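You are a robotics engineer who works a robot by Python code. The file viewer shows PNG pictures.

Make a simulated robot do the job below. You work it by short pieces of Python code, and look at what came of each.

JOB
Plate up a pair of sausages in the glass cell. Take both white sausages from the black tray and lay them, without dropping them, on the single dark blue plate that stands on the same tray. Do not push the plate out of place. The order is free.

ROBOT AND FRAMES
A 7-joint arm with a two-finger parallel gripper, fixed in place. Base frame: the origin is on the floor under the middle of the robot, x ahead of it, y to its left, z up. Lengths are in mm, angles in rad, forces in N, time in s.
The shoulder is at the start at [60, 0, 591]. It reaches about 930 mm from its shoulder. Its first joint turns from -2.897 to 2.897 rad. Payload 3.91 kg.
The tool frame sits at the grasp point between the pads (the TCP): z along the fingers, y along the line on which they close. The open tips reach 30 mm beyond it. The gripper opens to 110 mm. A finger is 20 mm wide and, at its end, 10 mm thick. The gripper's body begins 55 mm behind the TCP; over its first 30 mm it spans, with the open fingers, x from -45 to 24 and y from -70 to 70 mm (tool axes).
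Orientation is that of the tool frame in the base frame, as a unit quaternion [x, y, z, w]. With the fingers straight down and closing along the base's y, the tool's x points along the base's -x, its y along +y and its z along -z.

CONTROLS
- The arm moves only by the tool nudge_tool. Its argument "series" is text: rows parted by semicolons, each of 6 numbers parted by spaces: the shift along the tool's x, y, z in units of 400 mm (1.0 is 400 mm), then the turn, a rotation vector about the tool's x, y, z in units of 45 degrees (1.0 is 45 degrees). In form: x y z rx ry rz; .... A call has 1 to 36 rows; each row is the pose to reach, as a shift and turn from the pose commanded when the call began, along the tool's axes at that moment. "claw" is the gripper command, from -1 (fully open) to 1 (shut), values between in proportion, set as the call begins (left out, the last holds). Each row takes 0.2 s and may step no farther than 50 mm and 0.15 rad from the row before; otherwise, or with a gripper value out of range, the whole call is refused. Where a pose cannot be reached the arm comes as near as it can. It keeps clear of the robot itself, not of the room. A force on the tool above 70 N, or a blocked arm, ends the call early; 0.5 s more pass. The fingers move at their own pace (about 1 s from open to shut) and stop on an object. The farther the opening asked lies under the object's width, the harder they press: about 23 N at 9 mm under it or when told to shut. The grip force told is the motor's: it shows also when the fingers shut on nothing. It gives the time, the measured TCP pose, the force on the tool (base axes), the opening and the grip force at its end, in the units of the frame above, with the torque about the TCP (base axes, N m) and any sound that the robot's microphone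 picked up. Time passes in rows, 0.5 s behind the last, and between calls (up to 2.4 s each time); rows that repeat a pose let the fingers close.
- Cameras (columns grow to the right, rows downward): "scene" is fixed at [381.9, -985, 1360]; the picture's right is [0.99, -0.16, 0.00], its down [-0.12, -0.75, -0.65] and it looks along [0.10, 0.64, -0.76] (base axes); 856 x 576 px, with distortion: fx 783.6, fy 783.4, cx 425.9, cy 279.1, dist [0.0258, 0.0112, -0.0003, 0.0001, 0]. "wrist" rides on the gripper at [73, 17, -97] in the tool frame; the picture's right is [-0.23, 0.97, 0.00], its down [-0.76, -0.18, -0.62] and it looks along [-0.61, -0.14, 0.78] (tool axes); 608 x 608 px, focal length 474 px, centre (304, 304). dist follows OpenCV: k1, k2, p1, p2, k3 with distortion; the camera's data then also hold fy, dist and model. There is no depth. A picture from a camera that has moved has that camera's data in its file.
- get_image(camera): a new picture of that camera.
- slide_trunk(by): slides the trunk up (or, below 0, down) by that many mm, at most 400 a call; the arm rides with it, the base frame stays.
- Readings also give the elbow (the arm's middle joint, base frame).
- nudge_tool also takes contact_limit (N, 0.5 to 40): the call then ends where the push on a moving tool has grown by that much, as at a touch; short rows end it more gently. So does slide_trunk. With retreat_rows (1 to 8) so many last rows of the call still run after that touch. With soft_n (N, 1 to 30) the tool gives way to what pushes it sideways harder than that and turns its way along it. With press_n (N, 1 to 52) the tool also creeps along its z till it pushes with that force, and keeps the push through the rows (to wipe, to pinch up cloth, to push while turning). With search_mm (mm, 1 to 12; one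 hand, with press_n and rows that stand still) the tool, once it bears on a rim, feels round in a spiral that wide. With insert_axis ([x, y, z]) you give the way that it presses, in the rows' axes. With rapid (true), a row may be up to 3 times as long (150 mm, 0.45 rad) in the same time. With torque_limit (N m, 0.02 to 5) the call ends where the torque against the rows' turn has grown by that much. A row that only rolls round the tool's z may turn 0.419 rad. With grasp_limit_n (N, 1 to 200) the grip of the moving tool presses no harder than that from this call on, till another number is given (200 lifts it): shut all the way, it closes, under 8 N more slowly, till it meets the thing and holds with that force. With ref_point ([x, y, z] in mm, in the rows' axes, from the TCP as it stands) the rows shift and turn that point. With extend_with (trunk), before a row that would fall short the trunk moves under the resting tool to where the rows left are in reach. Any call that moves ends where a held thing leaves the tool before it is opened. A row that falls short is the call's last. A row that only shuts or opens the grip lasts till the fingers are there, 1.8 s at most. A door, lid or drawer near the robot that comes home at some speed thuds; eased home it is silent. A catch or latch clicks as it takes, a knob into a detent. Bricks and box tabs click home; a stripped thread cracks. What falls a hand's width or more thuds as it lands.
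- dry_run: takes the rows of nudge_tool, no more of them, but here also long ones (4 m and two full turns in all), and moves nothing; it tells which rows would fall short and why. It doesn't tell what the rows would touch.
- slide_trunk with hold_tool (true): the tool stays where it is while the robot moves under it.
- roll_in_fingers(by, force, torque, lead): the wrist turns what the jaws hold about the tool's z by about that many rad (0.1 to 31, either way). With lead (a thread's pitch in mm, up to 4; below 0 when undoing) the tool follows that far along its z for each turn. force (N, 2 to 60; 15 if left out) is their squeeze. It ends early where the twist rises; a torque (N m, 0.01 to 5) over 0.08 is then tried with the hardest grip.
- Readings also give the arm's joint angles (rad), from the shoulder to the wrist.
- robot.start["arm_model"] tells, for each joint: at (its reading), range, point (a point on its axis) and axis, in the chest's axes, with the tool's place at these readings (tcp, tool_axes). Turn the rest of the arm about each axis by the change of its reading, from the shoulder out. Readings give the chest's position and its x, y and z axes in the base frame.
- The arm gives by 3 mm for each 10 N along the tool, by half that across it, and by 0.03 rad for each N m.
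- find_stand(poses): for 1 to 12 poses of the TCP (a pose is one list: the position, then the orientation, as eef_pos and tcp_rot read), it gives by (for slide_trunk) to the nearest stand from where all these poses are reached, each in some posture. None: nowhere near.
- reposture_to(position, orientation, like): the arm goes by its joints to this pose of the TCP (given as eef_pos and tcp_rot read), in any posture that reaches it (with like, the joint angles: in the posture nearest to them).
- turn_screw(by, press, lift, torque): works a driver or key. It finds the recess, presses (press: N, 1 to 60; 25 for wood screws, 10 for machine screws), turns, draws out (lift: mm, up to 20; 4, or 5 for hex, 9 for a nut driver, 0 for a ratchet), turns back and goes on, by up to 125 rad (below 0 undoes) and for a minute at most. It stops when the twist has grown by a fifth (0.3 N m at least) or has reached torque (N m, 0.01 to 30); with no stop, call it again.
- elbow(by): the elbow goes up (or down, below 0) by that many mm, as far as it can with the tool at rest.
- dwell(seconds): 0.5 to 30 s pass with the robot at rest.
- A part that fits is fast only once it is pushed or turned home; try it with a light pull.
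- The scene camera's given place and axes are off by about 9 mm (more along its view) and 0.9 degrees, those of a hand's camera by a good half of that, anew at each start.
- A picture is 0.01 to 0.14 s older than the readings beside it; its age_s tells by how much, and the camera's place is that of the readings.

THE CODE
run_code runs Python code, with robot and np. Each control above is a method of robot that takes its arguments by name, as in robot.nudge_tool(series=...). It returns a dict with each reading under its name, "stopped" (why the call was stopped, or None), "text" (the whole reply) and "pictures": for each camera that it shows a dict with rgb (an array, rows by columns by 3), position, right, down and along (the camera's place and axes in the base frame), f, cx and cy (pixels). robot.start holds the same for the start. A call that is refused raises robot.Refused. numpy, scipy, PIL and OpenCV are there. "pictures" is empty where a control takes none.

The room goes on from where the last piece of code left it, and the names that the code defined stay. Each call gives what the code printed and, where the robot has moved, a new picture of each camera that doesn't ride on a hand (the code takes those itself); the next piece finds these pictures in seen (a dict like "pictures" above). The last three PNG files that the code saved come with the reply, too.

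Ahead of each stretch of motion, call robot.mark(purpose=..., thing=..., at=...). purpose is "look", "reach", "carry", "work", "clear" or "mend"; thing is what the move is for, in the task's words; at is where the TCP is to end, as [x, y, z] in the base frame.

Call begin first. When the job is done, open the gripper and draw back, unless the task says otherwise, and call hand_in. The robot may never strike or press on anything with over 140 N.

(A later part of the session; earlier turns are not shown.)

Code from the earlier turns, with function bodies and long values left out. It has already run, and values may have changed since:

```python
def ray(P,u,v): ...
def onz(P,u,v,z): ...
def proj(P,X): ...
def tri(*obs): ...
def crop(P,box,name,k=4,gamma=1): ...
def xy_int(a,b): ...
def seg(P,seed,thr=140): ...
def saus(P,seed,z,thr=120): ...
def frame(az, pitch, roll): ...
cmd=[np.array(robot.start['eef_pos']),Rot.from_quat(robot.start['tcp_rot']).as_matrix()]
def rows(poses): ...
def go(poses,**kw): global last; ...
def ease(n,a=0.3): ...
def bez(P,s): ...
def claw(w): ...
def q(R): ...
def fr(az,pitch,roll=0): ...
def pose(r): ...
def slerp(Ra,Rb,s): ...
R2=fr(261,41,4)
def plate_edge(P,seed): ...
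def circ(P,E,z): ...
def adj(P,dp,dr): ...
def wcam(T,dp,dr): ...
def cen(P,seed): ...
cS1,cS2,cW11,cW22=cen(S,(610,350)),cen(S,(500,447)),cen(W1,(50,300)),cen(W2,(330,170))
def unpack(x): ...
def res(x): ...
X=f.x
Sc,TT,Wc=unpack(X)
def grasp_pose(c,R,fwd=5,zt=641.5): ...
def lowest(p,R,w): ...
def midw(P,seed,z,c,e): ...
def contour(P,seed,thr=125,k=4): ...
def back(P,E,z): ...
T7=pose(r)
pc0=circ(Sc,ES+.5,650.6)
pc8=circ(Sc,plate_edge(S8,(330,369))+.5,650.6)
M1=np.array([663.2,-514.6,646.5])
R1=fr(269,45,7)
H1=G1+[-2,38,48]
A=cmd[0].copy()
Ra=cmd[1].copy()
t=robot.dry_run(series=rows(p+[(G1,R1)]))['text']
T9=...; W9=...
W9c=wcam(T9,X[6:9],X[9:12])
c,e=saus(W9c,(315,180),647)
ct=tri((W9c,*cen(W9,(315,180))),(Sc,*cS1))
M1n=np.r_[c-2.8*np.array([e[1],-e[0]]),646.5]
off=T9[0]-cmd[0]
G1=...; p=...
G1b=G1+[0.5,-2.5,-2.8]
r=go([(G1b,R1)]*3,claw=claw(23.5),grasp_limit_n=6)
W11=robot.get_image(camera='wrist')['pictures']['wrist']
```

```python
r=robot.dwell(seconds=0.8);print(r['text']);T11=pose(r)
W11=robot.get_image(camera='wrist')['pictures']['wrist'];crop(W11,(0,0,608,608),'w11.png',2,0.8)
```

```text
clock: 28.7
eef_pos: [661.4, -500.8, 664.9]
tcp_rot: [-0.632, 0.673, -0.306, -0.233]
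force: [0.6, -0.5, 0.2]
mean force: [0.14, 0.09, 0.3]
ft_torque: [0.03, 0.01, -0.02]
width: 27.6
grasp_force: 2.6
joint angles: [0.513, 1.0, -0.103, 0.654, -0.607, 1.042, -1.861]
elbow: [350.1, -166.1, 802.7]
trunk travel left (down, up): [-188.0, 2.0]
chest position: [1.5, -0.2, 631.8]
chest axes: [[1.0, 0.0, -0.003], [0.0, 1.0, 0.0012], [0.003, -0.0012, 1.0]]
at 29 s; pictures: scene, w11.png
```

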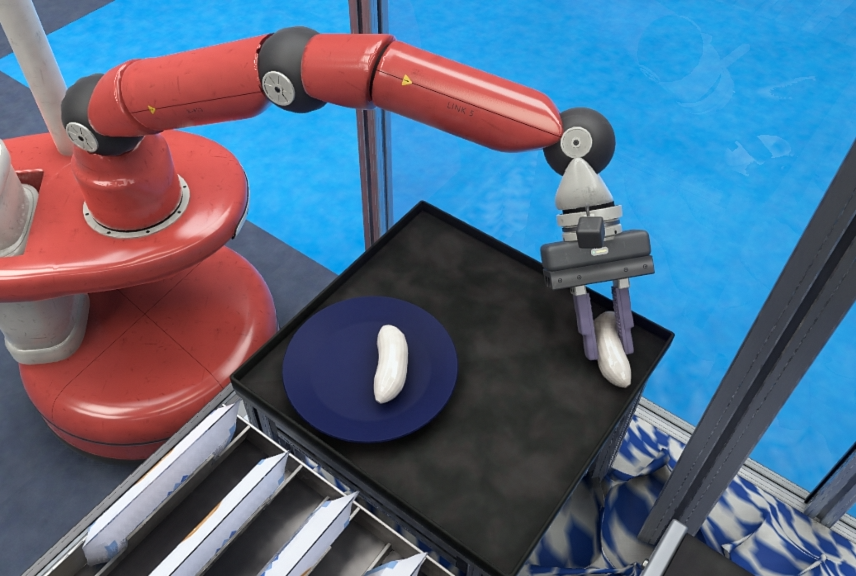

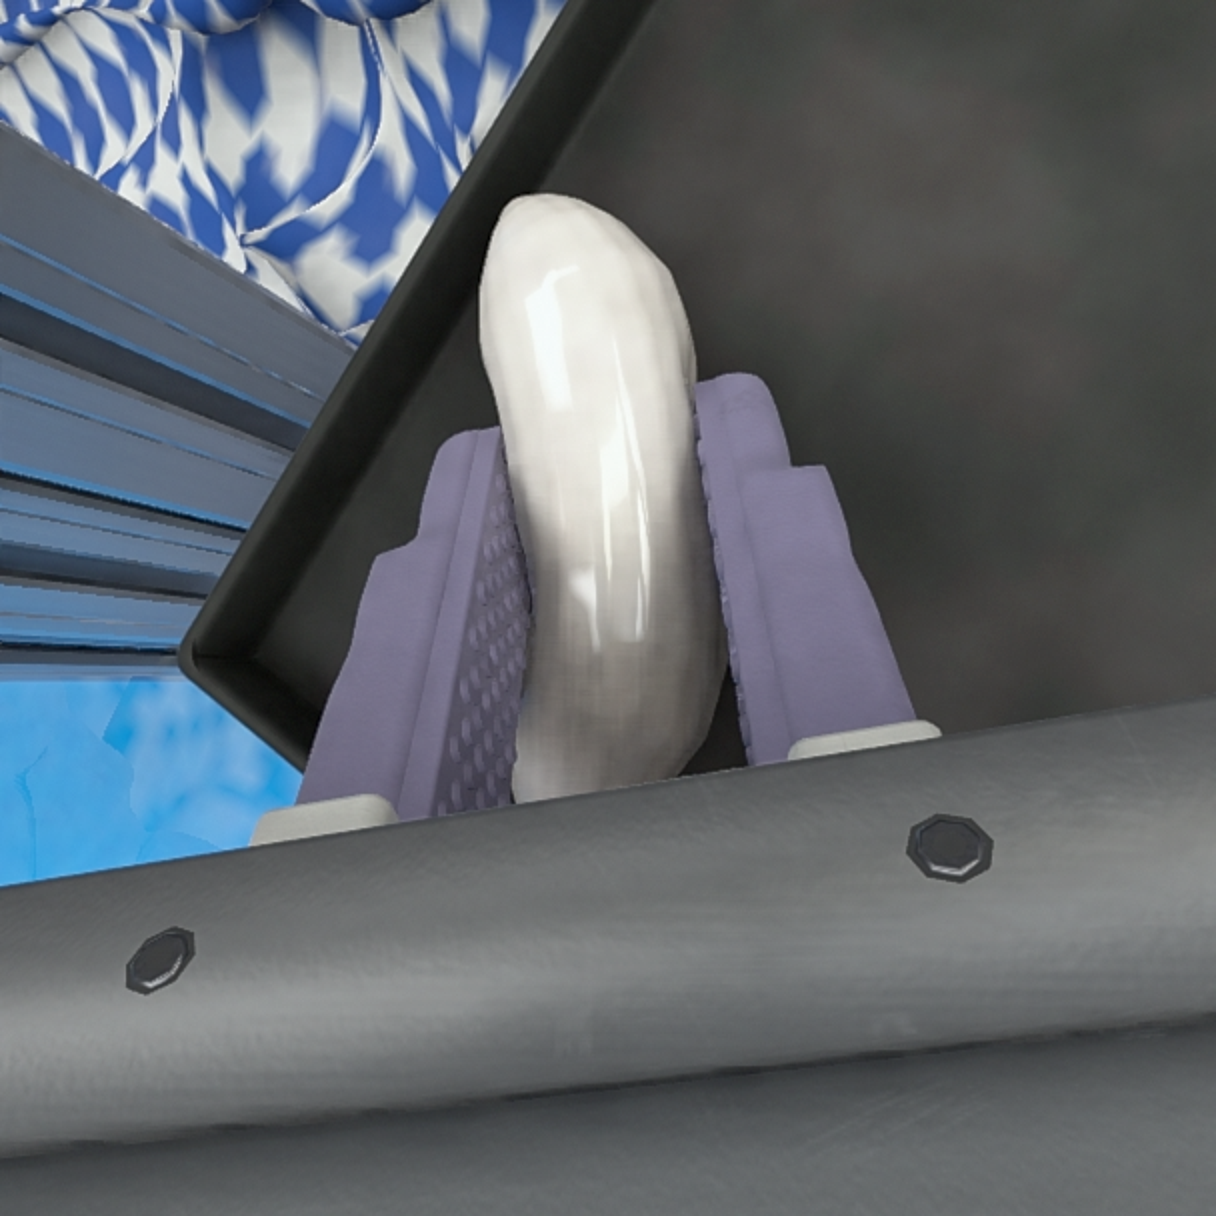

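```python
robot.mark(purpose='carry',thing='second white sausage',at=[373.,-484.,673.])
r=go([(G1b+s*np.array([-5,3,23]),R1) for s in ease(6,0.45)]);T12=pose(r)
W12=robot.get_image(camera='wrist')['pictures']['wrist'];crop(W12,(0,0,608,608),'w12.png',2,0.8)
```

```text
rows 6 max step 6.6 mm 0.000 rad
clock: 30.3
eef_pos: [656.9, -497.5, 688.2]
tcp_rot: [-0.631, 0.674, -0.307, -0.231]
force: [-0.4, -0.8, -0.9]
ft_torque: [0.02, -0.02, 0.05]
width: 24.5
grasp_force: 3.4
joint angles: [0.515, 0.967, -0.098, 0.654, -0.6, 1.068, -1.881]
elbow: [345.3, -166.2, 812.6]
joints allow a turn about the tool's z of: [5.236, -1.222]
trunk travel left (down, up): [-188.0, 2.0]
chest position: [1.7, -0.3, 631.8]
chest axes: [[1.0, 0.0, -0.0033], [0.0, 1.0, 0.0013], [0.0033, -0.0013, 1.0]]
at 30 s; pictures: scene, w12.png
```

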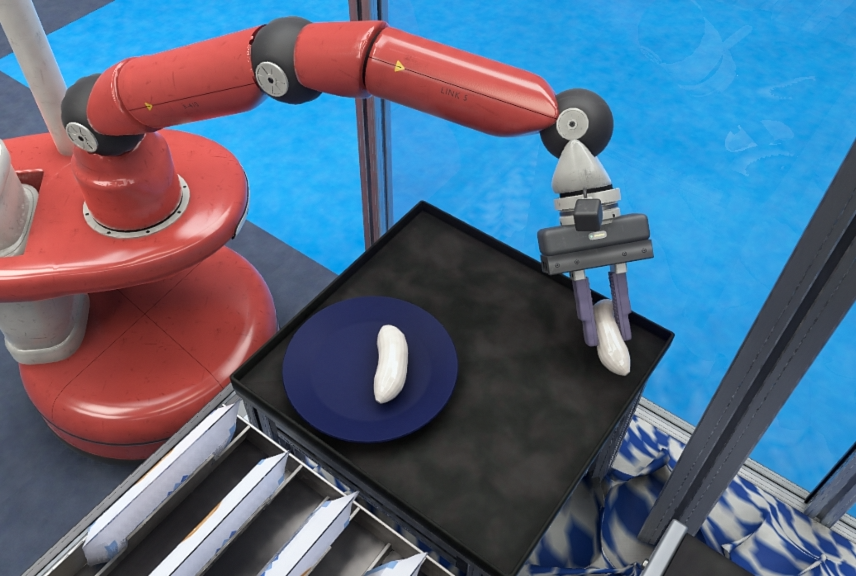

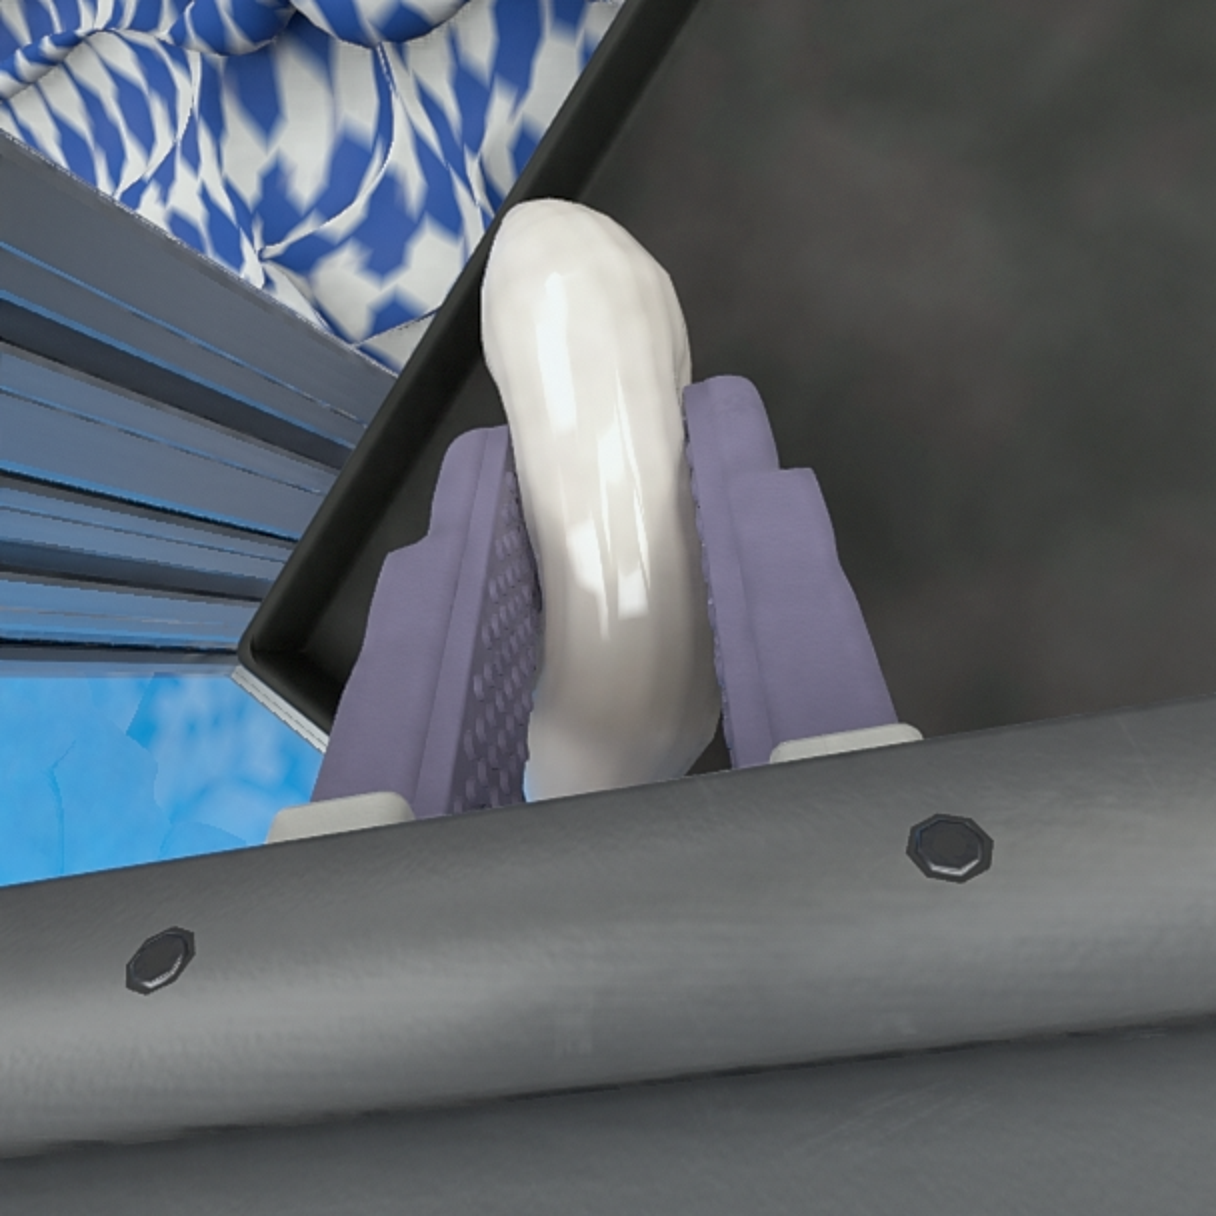

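```python
m=R1.T@(M1n-T11[0]);R3=fr(263,45,0.5)
n3=np.array([.983,-.182]);Q=np.r_[pc8[:2]-28*n3,655];P1=Q-R3@m+[1,1,-1.5];print(m,P1,lowest(P1+[0,0,1.5],R3,44),lowest(T7[0],R2,48))
A=cmd[0].copy();B=P1+[0,0,36]
p=[(bez([A,A+[-40,8,50],B+[30,0,45],B],s),slerp(R1,R3,s*1.2)) for s in ease(16,0.3)]
print(np.array([a for a,_ in p]))
t=robot.dry_run(series=rows(p+[(P1,R3)]))['text'];print(t)
if t.startswith('every'):
    robot.mark(purpose='carry',thing='second white sausage',at=[float(v) for v in P1])
    r=go(p);T13=pose(r)
    W13=robot.get_image(camera='wrist')['pictures']['wrist'];crop(W13,(0,0,608,608),'w13.png',2,0.8)
```

```text
[-3.   -0.47 23.3 ] [ 374.51 -482.5   672.09] 645.0285638398492 641.1975365024992
[[ 655.56 -494.97  687.64]
 [ 651.56 -494.31  691.69]
 [ 643.28 -493.25  698.09]
 [ 628.62 -491.85  706.27]
 [ 605.39 -490.17  715.38]
 [ 576.5  -488.55  723.25]
 [ 544.82 -487.1   729.1 ]
 [ 511.86 -485.84  732.8 ]
 [ 479.15 -484.78  734.23]
 [ 448.19 -483.91  733.27]
 [ 420.48 -483.24  729.8 ]
 [ 398.81 -482.8   724.16]
 [ 385.65 -482.59  718.1 ]
 [ 378.59 -482.52  712.85]
 [ 375.39 -482.5   709.33]
 [ 374.51 -482.5   708.09]]
rows 17 max step 36.0 mm 0.017 rad
every row is in reach
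rows 16 max step 33.2 mm 0.017 rad
clock: 33.8
eef_pos: [374.1, -484.9, 710.2]
tcp_rot: [-0.611, 0.694, -0.255, -0.282]
force: [-0.1, -0.2, -1.0]
ft_torque: [0.01, 0.02, -0.01]
width: 24.5
grasp_force: 2.5
joint angles: [0.583, 0.309, -0.271, 1.738, -0.794, 0.714, -1.747]
elbow: [178.1, -90.7, 977.0]
joints allow a turn about the tool's z of: [6.109, -1.396]
trunk travel left (down, up): [-188.0, 2.0]
chest position: [1.3, -0.8, 632.0]
chest axes: [[1.0, 0.0, -0.0014], [0.0, 1.0, 0.0008], [0.0014, -0.0008, 1.0]]
at 34 s; pictures: scene, w13.png
```

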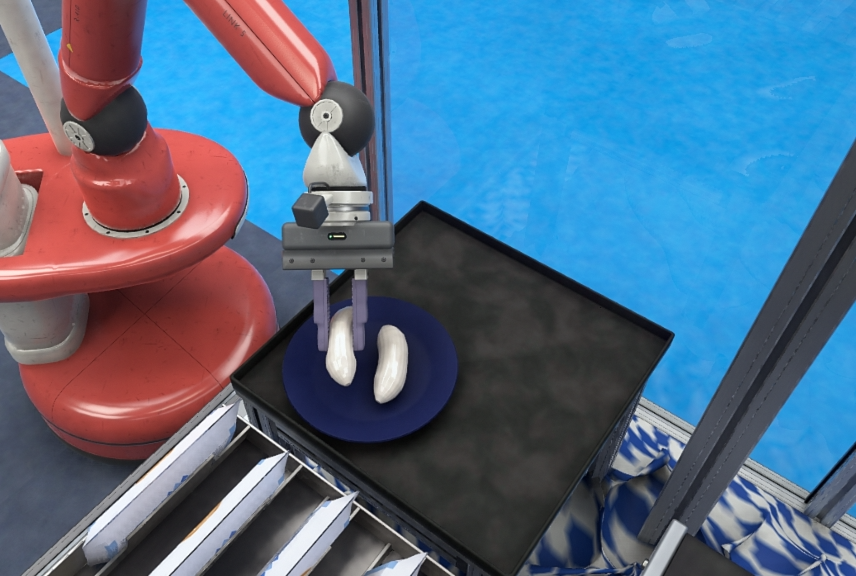

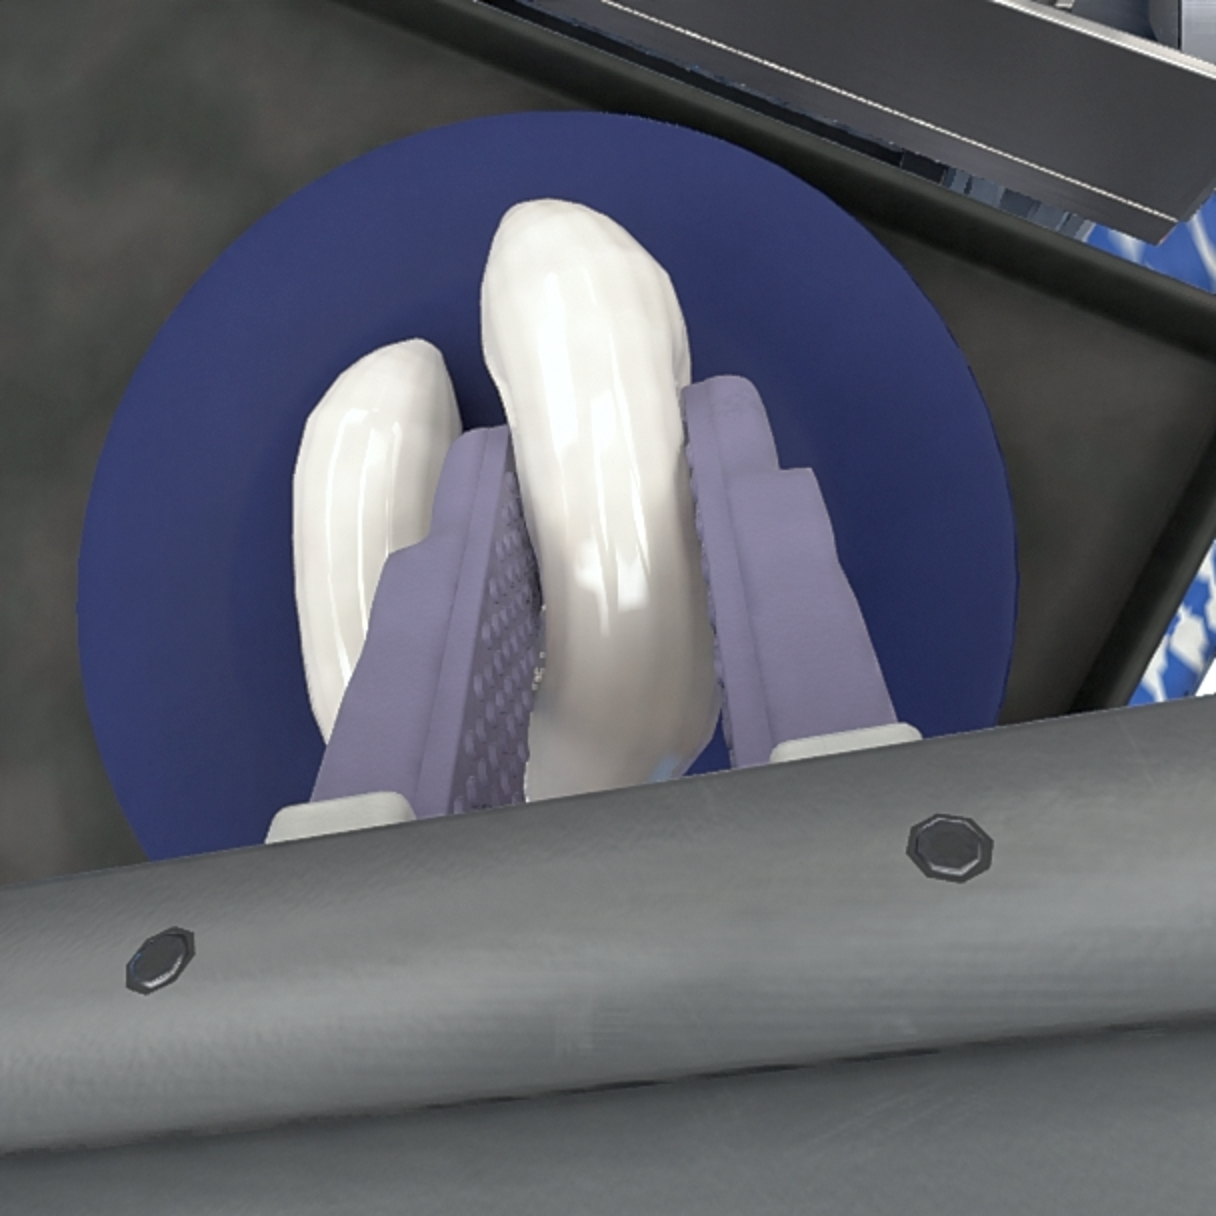

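```python
A=cmd[0].copy();B=P1+[-0.5,1,-1.5]
st=np.cumsum([4,5,5,5,4.5,4,3,2.5,2,1.5,1.]);st/=st[-1]
robot.mark(purpose='carry',thing='second white sausage',at=[float(v) for v in P1])
r=go([(A+(B-A)*s,R3) for s in st],contact_limit=1.3);T14=pose(r)
if r['stopped']:
    s=np.clip((T14[0][2]-2-A[2])/(B[2]-A[2]),0,1);cmd[:]=[A+(B-A)*s,R3]
print(lowest(*T14,43))
W14=robot.get_image(camera='wrist')['pictures']['wrist'];crop(W14,(0,0,608,608),'w14.png',2,0.8)
```

```text
rows 11 max step 5.0 mm 0.000 rad
clock: 36.6
eef_pos: [372.8, -485.0, 673.3]
tcp_rot: [-0.611, 0.694, -0.255, -0.282]
force: [-0.1, 0.4, 0.9]
ft_torque: [0.02, -0.02, -0.01]
width: 24.5
grasp_force: 2.4
joint angles: [0.565, 0.349, -0.295, 1.794, -0.855, 0.642, -1.653]
elbow: [192.9, -96.5, 968.5]
joints allow a turn about the tool's z of: [6.109, -1.396]
trunk travel left (down, up): [-187.0, 3.0]
chest position: [1.3, -0.8, 632.0]
chest axes: [[1.0, 0.0, -0.0015], [0.0, 1.0, 0.0008], [0.0015, -0.0008, 1.0]]
stopped in row 11: the force on the tool changed by as much as was asked; the commanded pose now lies on the row's line, as far along as the tool got
644.6492625356926
at 37 s; pictures: scene, w14.png
```

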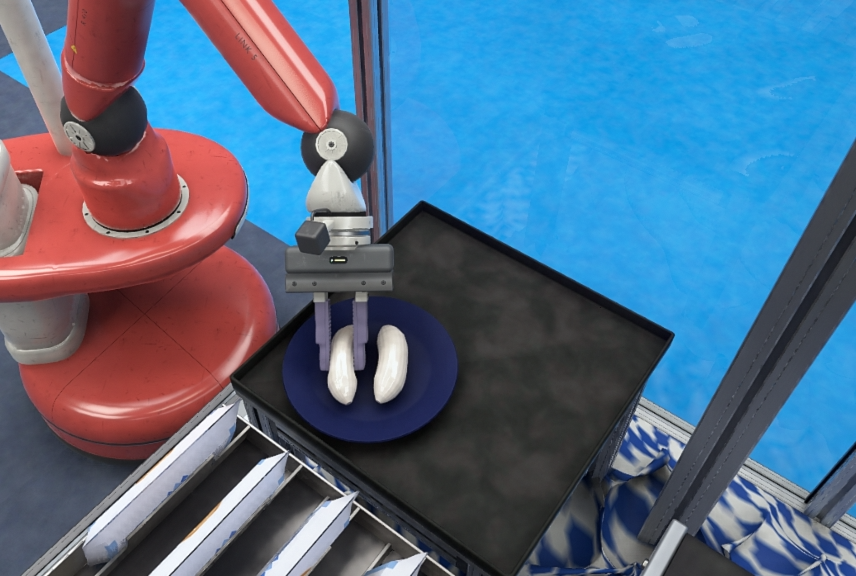

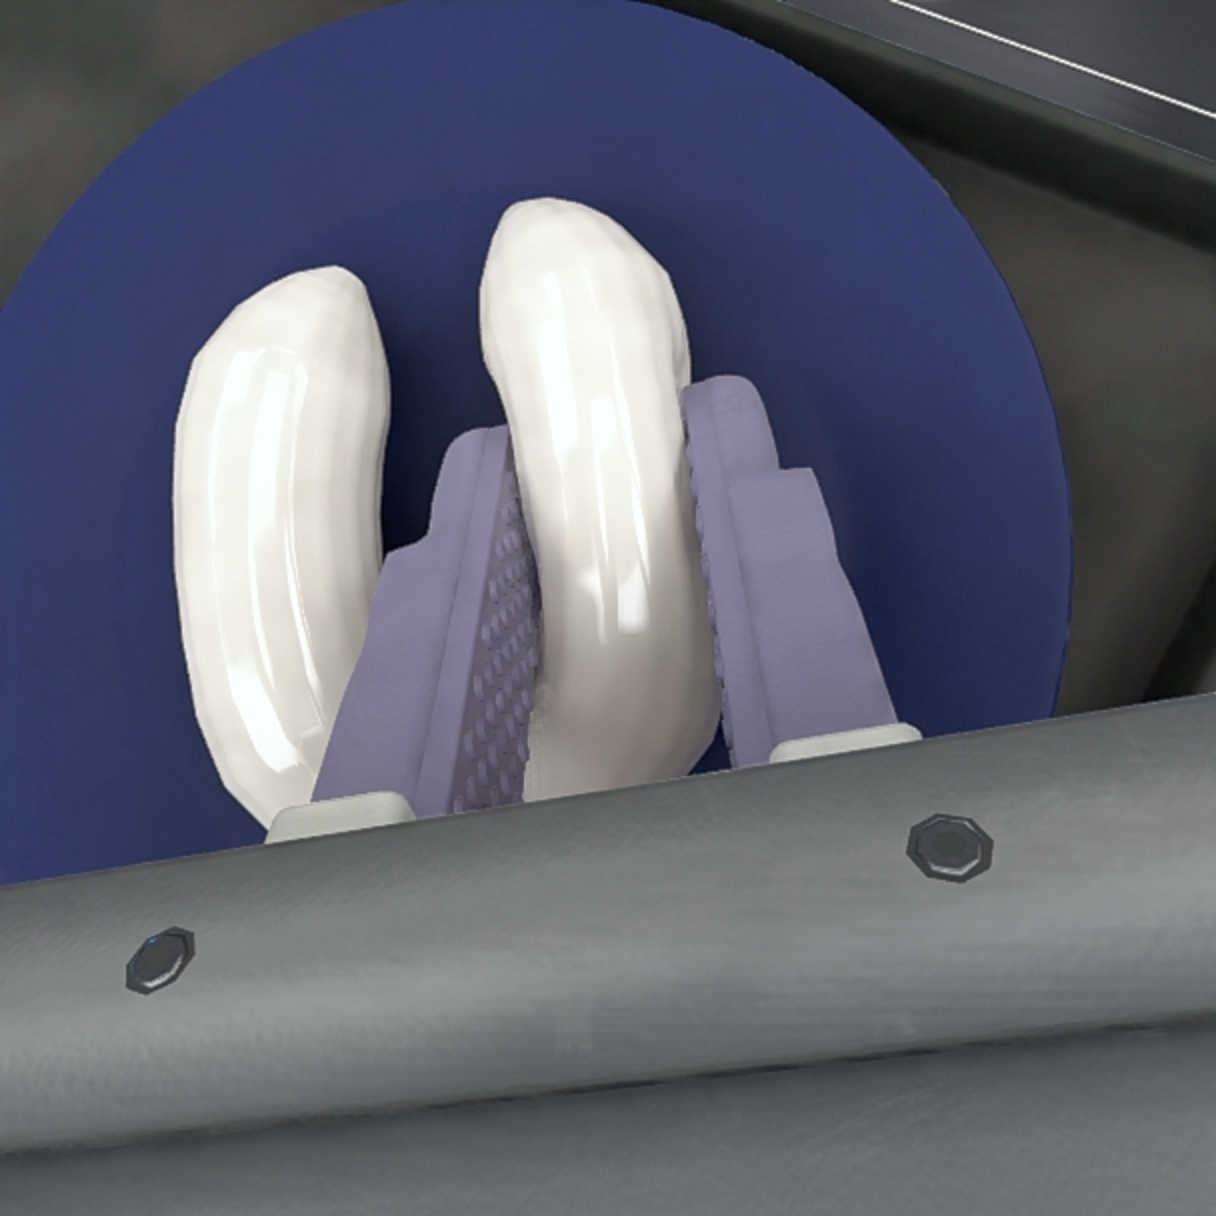

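```python
END=cmd[0]+[0,45,150]
robot.mark(purpose='clear',thing='second white sausage',at=[float(v) for v in END])
r=go([(cmd[0].copy(),R3)],claw=claw(44))
W15=robot.get_image(camera='wrist')['pictures']['wrist'];crop(W15,(0,0,608,608),'w15.png',2,0.8)
```

```text
rows 1 max step 0.0 mm 0.000 rad
clock: 37.1
eef_pos: [372.9, -483.9, 674.9]
tcp_rot: [-0.611, 0.693, -0.256, -0.283]
force: [0.1, -0.1, -0.3]
mean force: [0.0, 0.09, -0.1]
ft_torque: [-0.02, 0.0, 0.01]
width: 43.3
grasp_force: 0.0
joint angles: [0.565, 0.347, -0.295, 1.796, -0.853, 0.642, -1.653]
elbow: [193.8, -95.5, 971.0]
joints allow a turn about the tool's z of: [6.109, -1.396]
trunk travel left (down, up): [-187.0, 3.0]
chest position: [1.3, -0.8, 632.0]
chest axes: [[1.0, 0.0, -0.0015], [0.0, 1.0, 0.0008], [0.0015, -0.0008, 1.0]]
at 37 s; pictures: scene, w15.png
```

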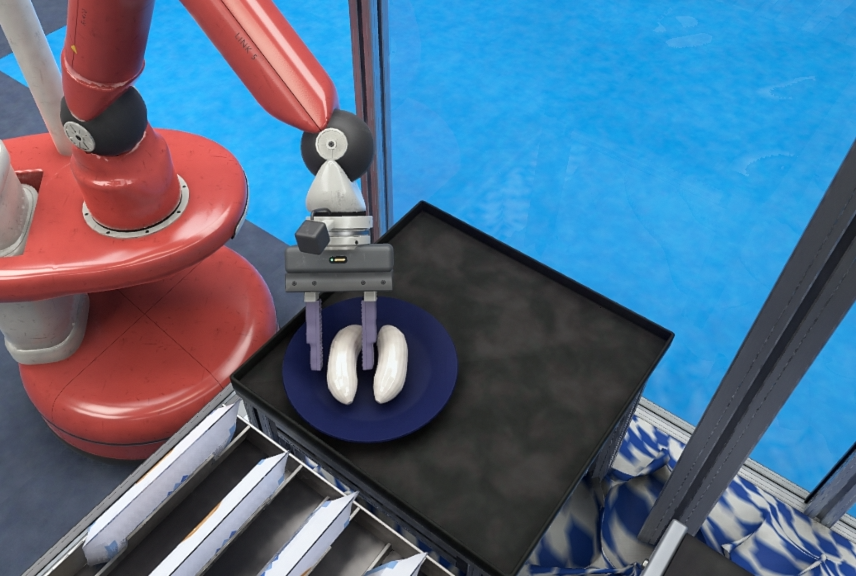

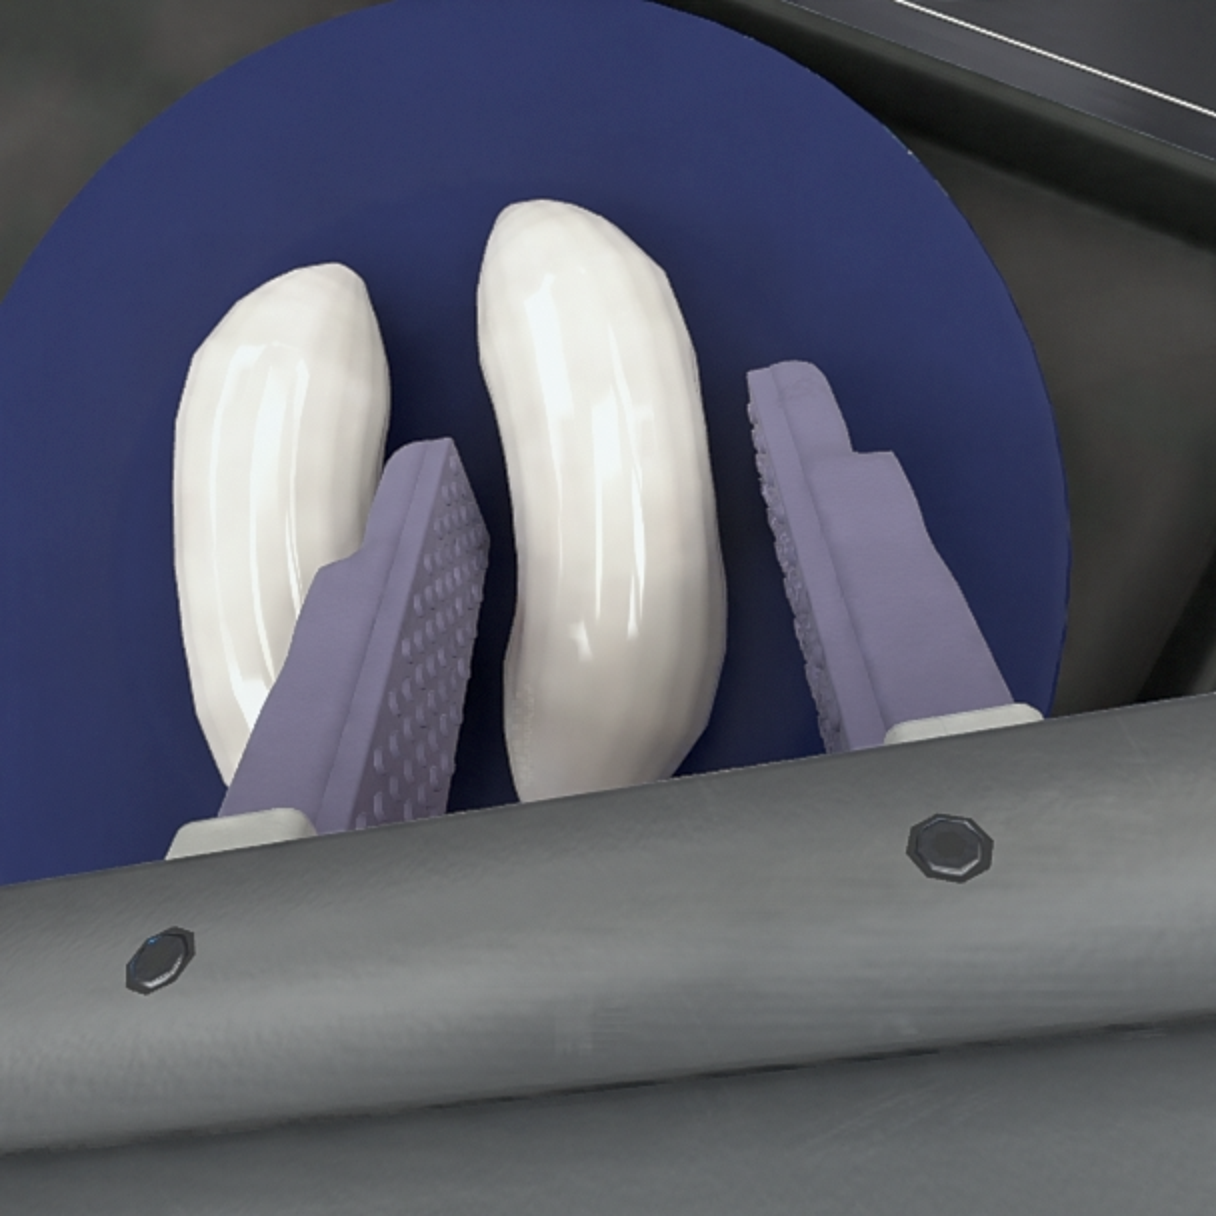

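```python
A=cmd[0].copy();Mid=A+[0,0,50]
robot.mark(purpose='clear',thing='second white sausage',at=[float(v) for v in END])
r=go([(A+(Mid-A)*s,R3) for s in (0.08,0.3,0.63,1)])
if not r['stopped']:
    r=go([(bez([Mid,Mid+[0,5,50],END],s),R3) for s in ease(6,0.3)],claw=-1,grasp_limit_n=200)
Wf=robot.get_image(camera='wrist')['pictures']['wrist'];crop(Wf,(0,0,608,608),'wf.png',2,0.8)
Sf=robot.get_image(camera='scene')['pictures']['scene'];crop(Sf,(260,280,480,460),'sf.png',5,0.8)
print(pc0,circ(Sc,plate_edge(Sf,(300,369))+.5,650.6))
```

```text
rows 4 max step 18.5 mm 0.000 rad
clock: 38.4
eef_pos: [373.1, -482.2, 724.0]
tcp_rot: [-0.612, 0.694, -0.255, -0.282]
force: [-0.2, 0.2, 0.5]
ft_torque: [0.0, 0.0, 0.03]
width: 43.3
grasp_force: 0.0
joint angles: [0.588, 0.291, -0.262, 1.717, -0.771, 0.744, -1.785]
elbow: [174.6, -88.7, 981.1]
joints allow a turn about the tool's z of: [6.109, -1.222]
trunk travel left (down, up): [-187.0, 3.0]
chest position: [1.3, -0.8, 632.0]
chest axes: [[1.0, 0.0, -0.0014], [0.0, 1.0, 0.0008], [0.0014, -0.0008, 1.0]]
rows 6 max step 26.8 mm 0.000 rad
clock: 39.9
eef_pos: [370.8, -439.5, 824.3]
tcp_rot: [-0.611, 0.693, -0.256, -0.286]
force: [-0.2, 0.0, 0.2]
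ft_torque: [0.0, 0.01, 0.03]
width: 109.7
grasp_force: 0.0
joint angles: [0.546, 0.159, -0.218, 1.599, -0.703, 0.99, -1.92]
elbow: [137.8, -55.2, 995.2]
joints allow a turn about the tool's z of: [5.061, -1.047]
trunk travel left (down, up): [-187.0, 3.0]
chest position: [1.1, -0.6, 632.0]
chest axes: [[1.0, 0.0, -0.0011], [0.0, 1.0, 0.0004], [0.0011, -0.0004, 1.0]]
[ 402.76 -503.07   94.03] [ 400.1  -502.67   94.01]
at 40 s; pictures: scene, wf.png, sf.png
```

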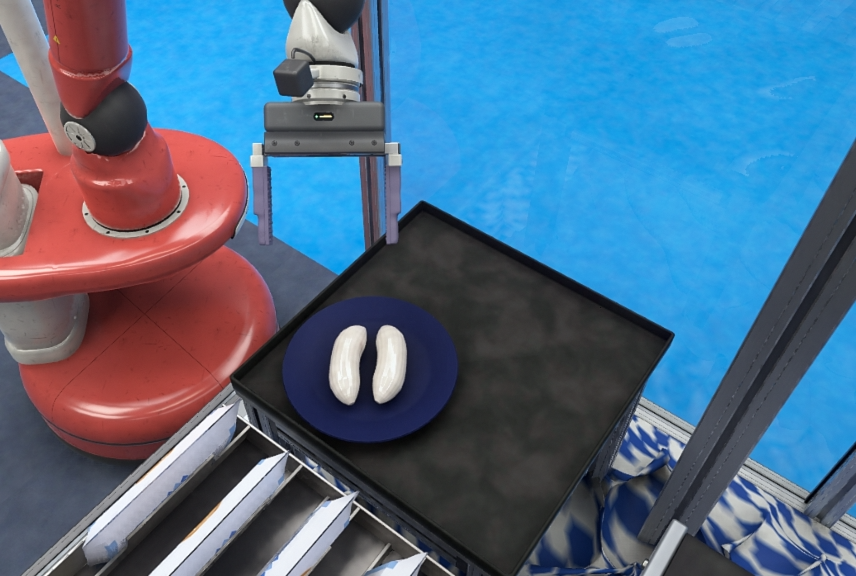

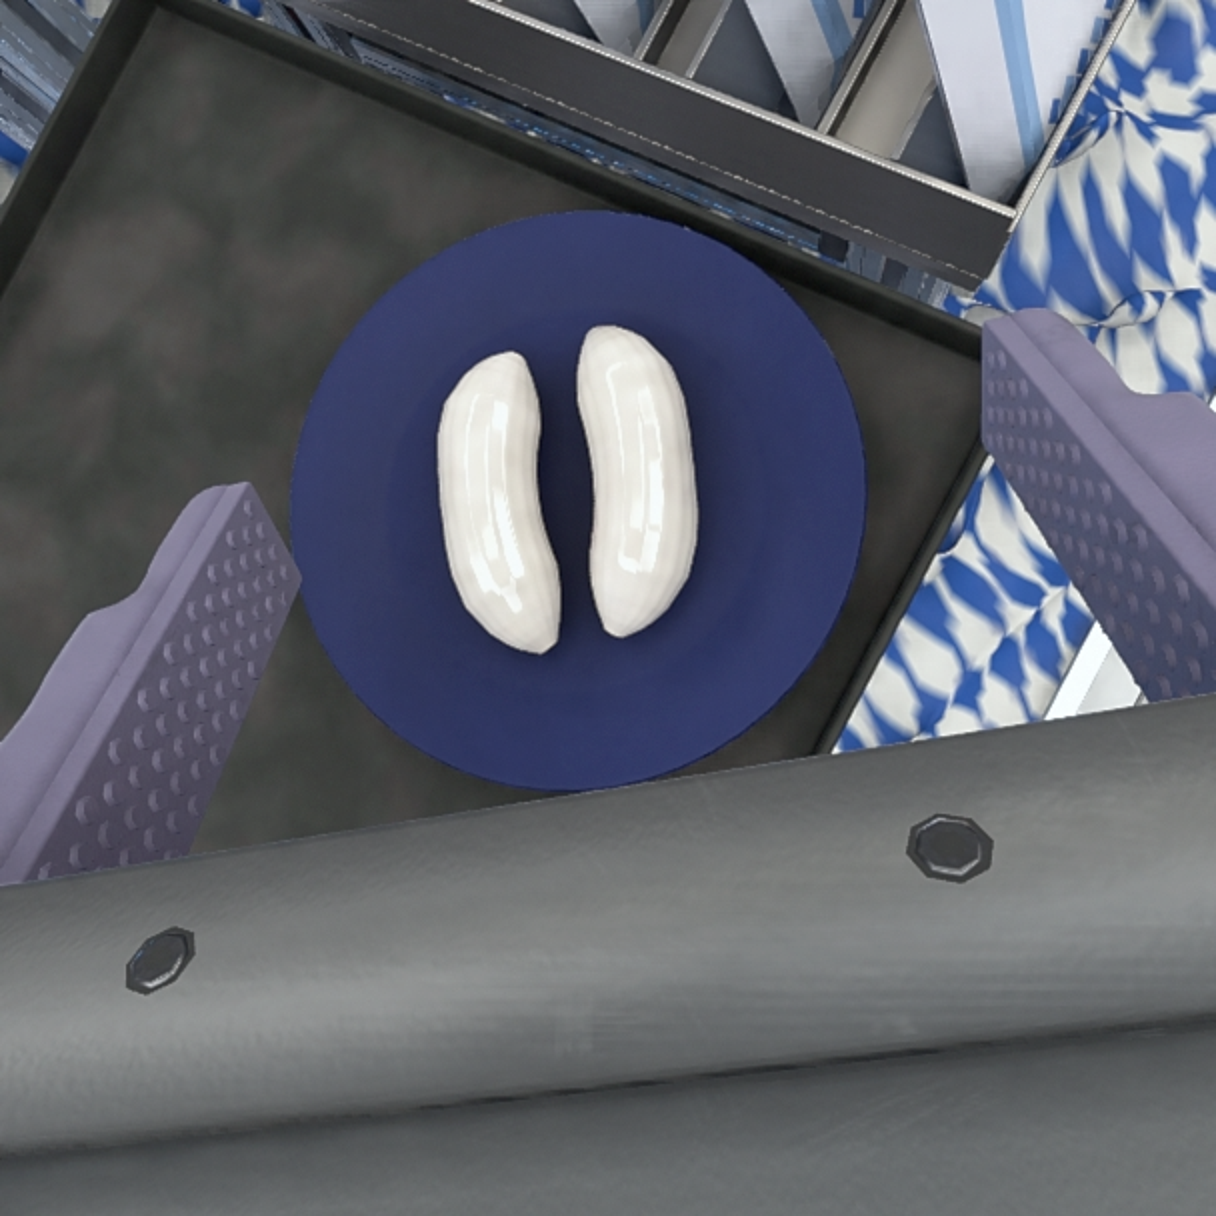

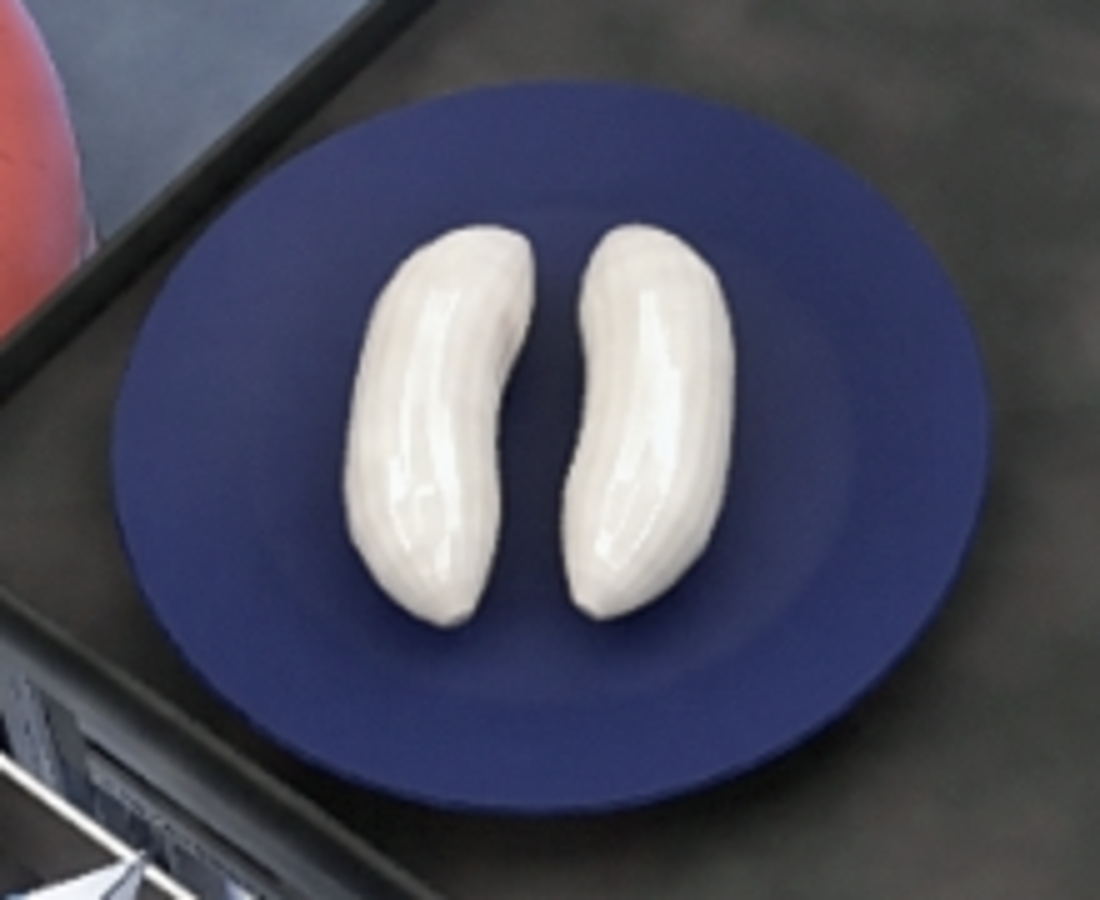

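Request:
hand_in()

```text
Handed in.
```

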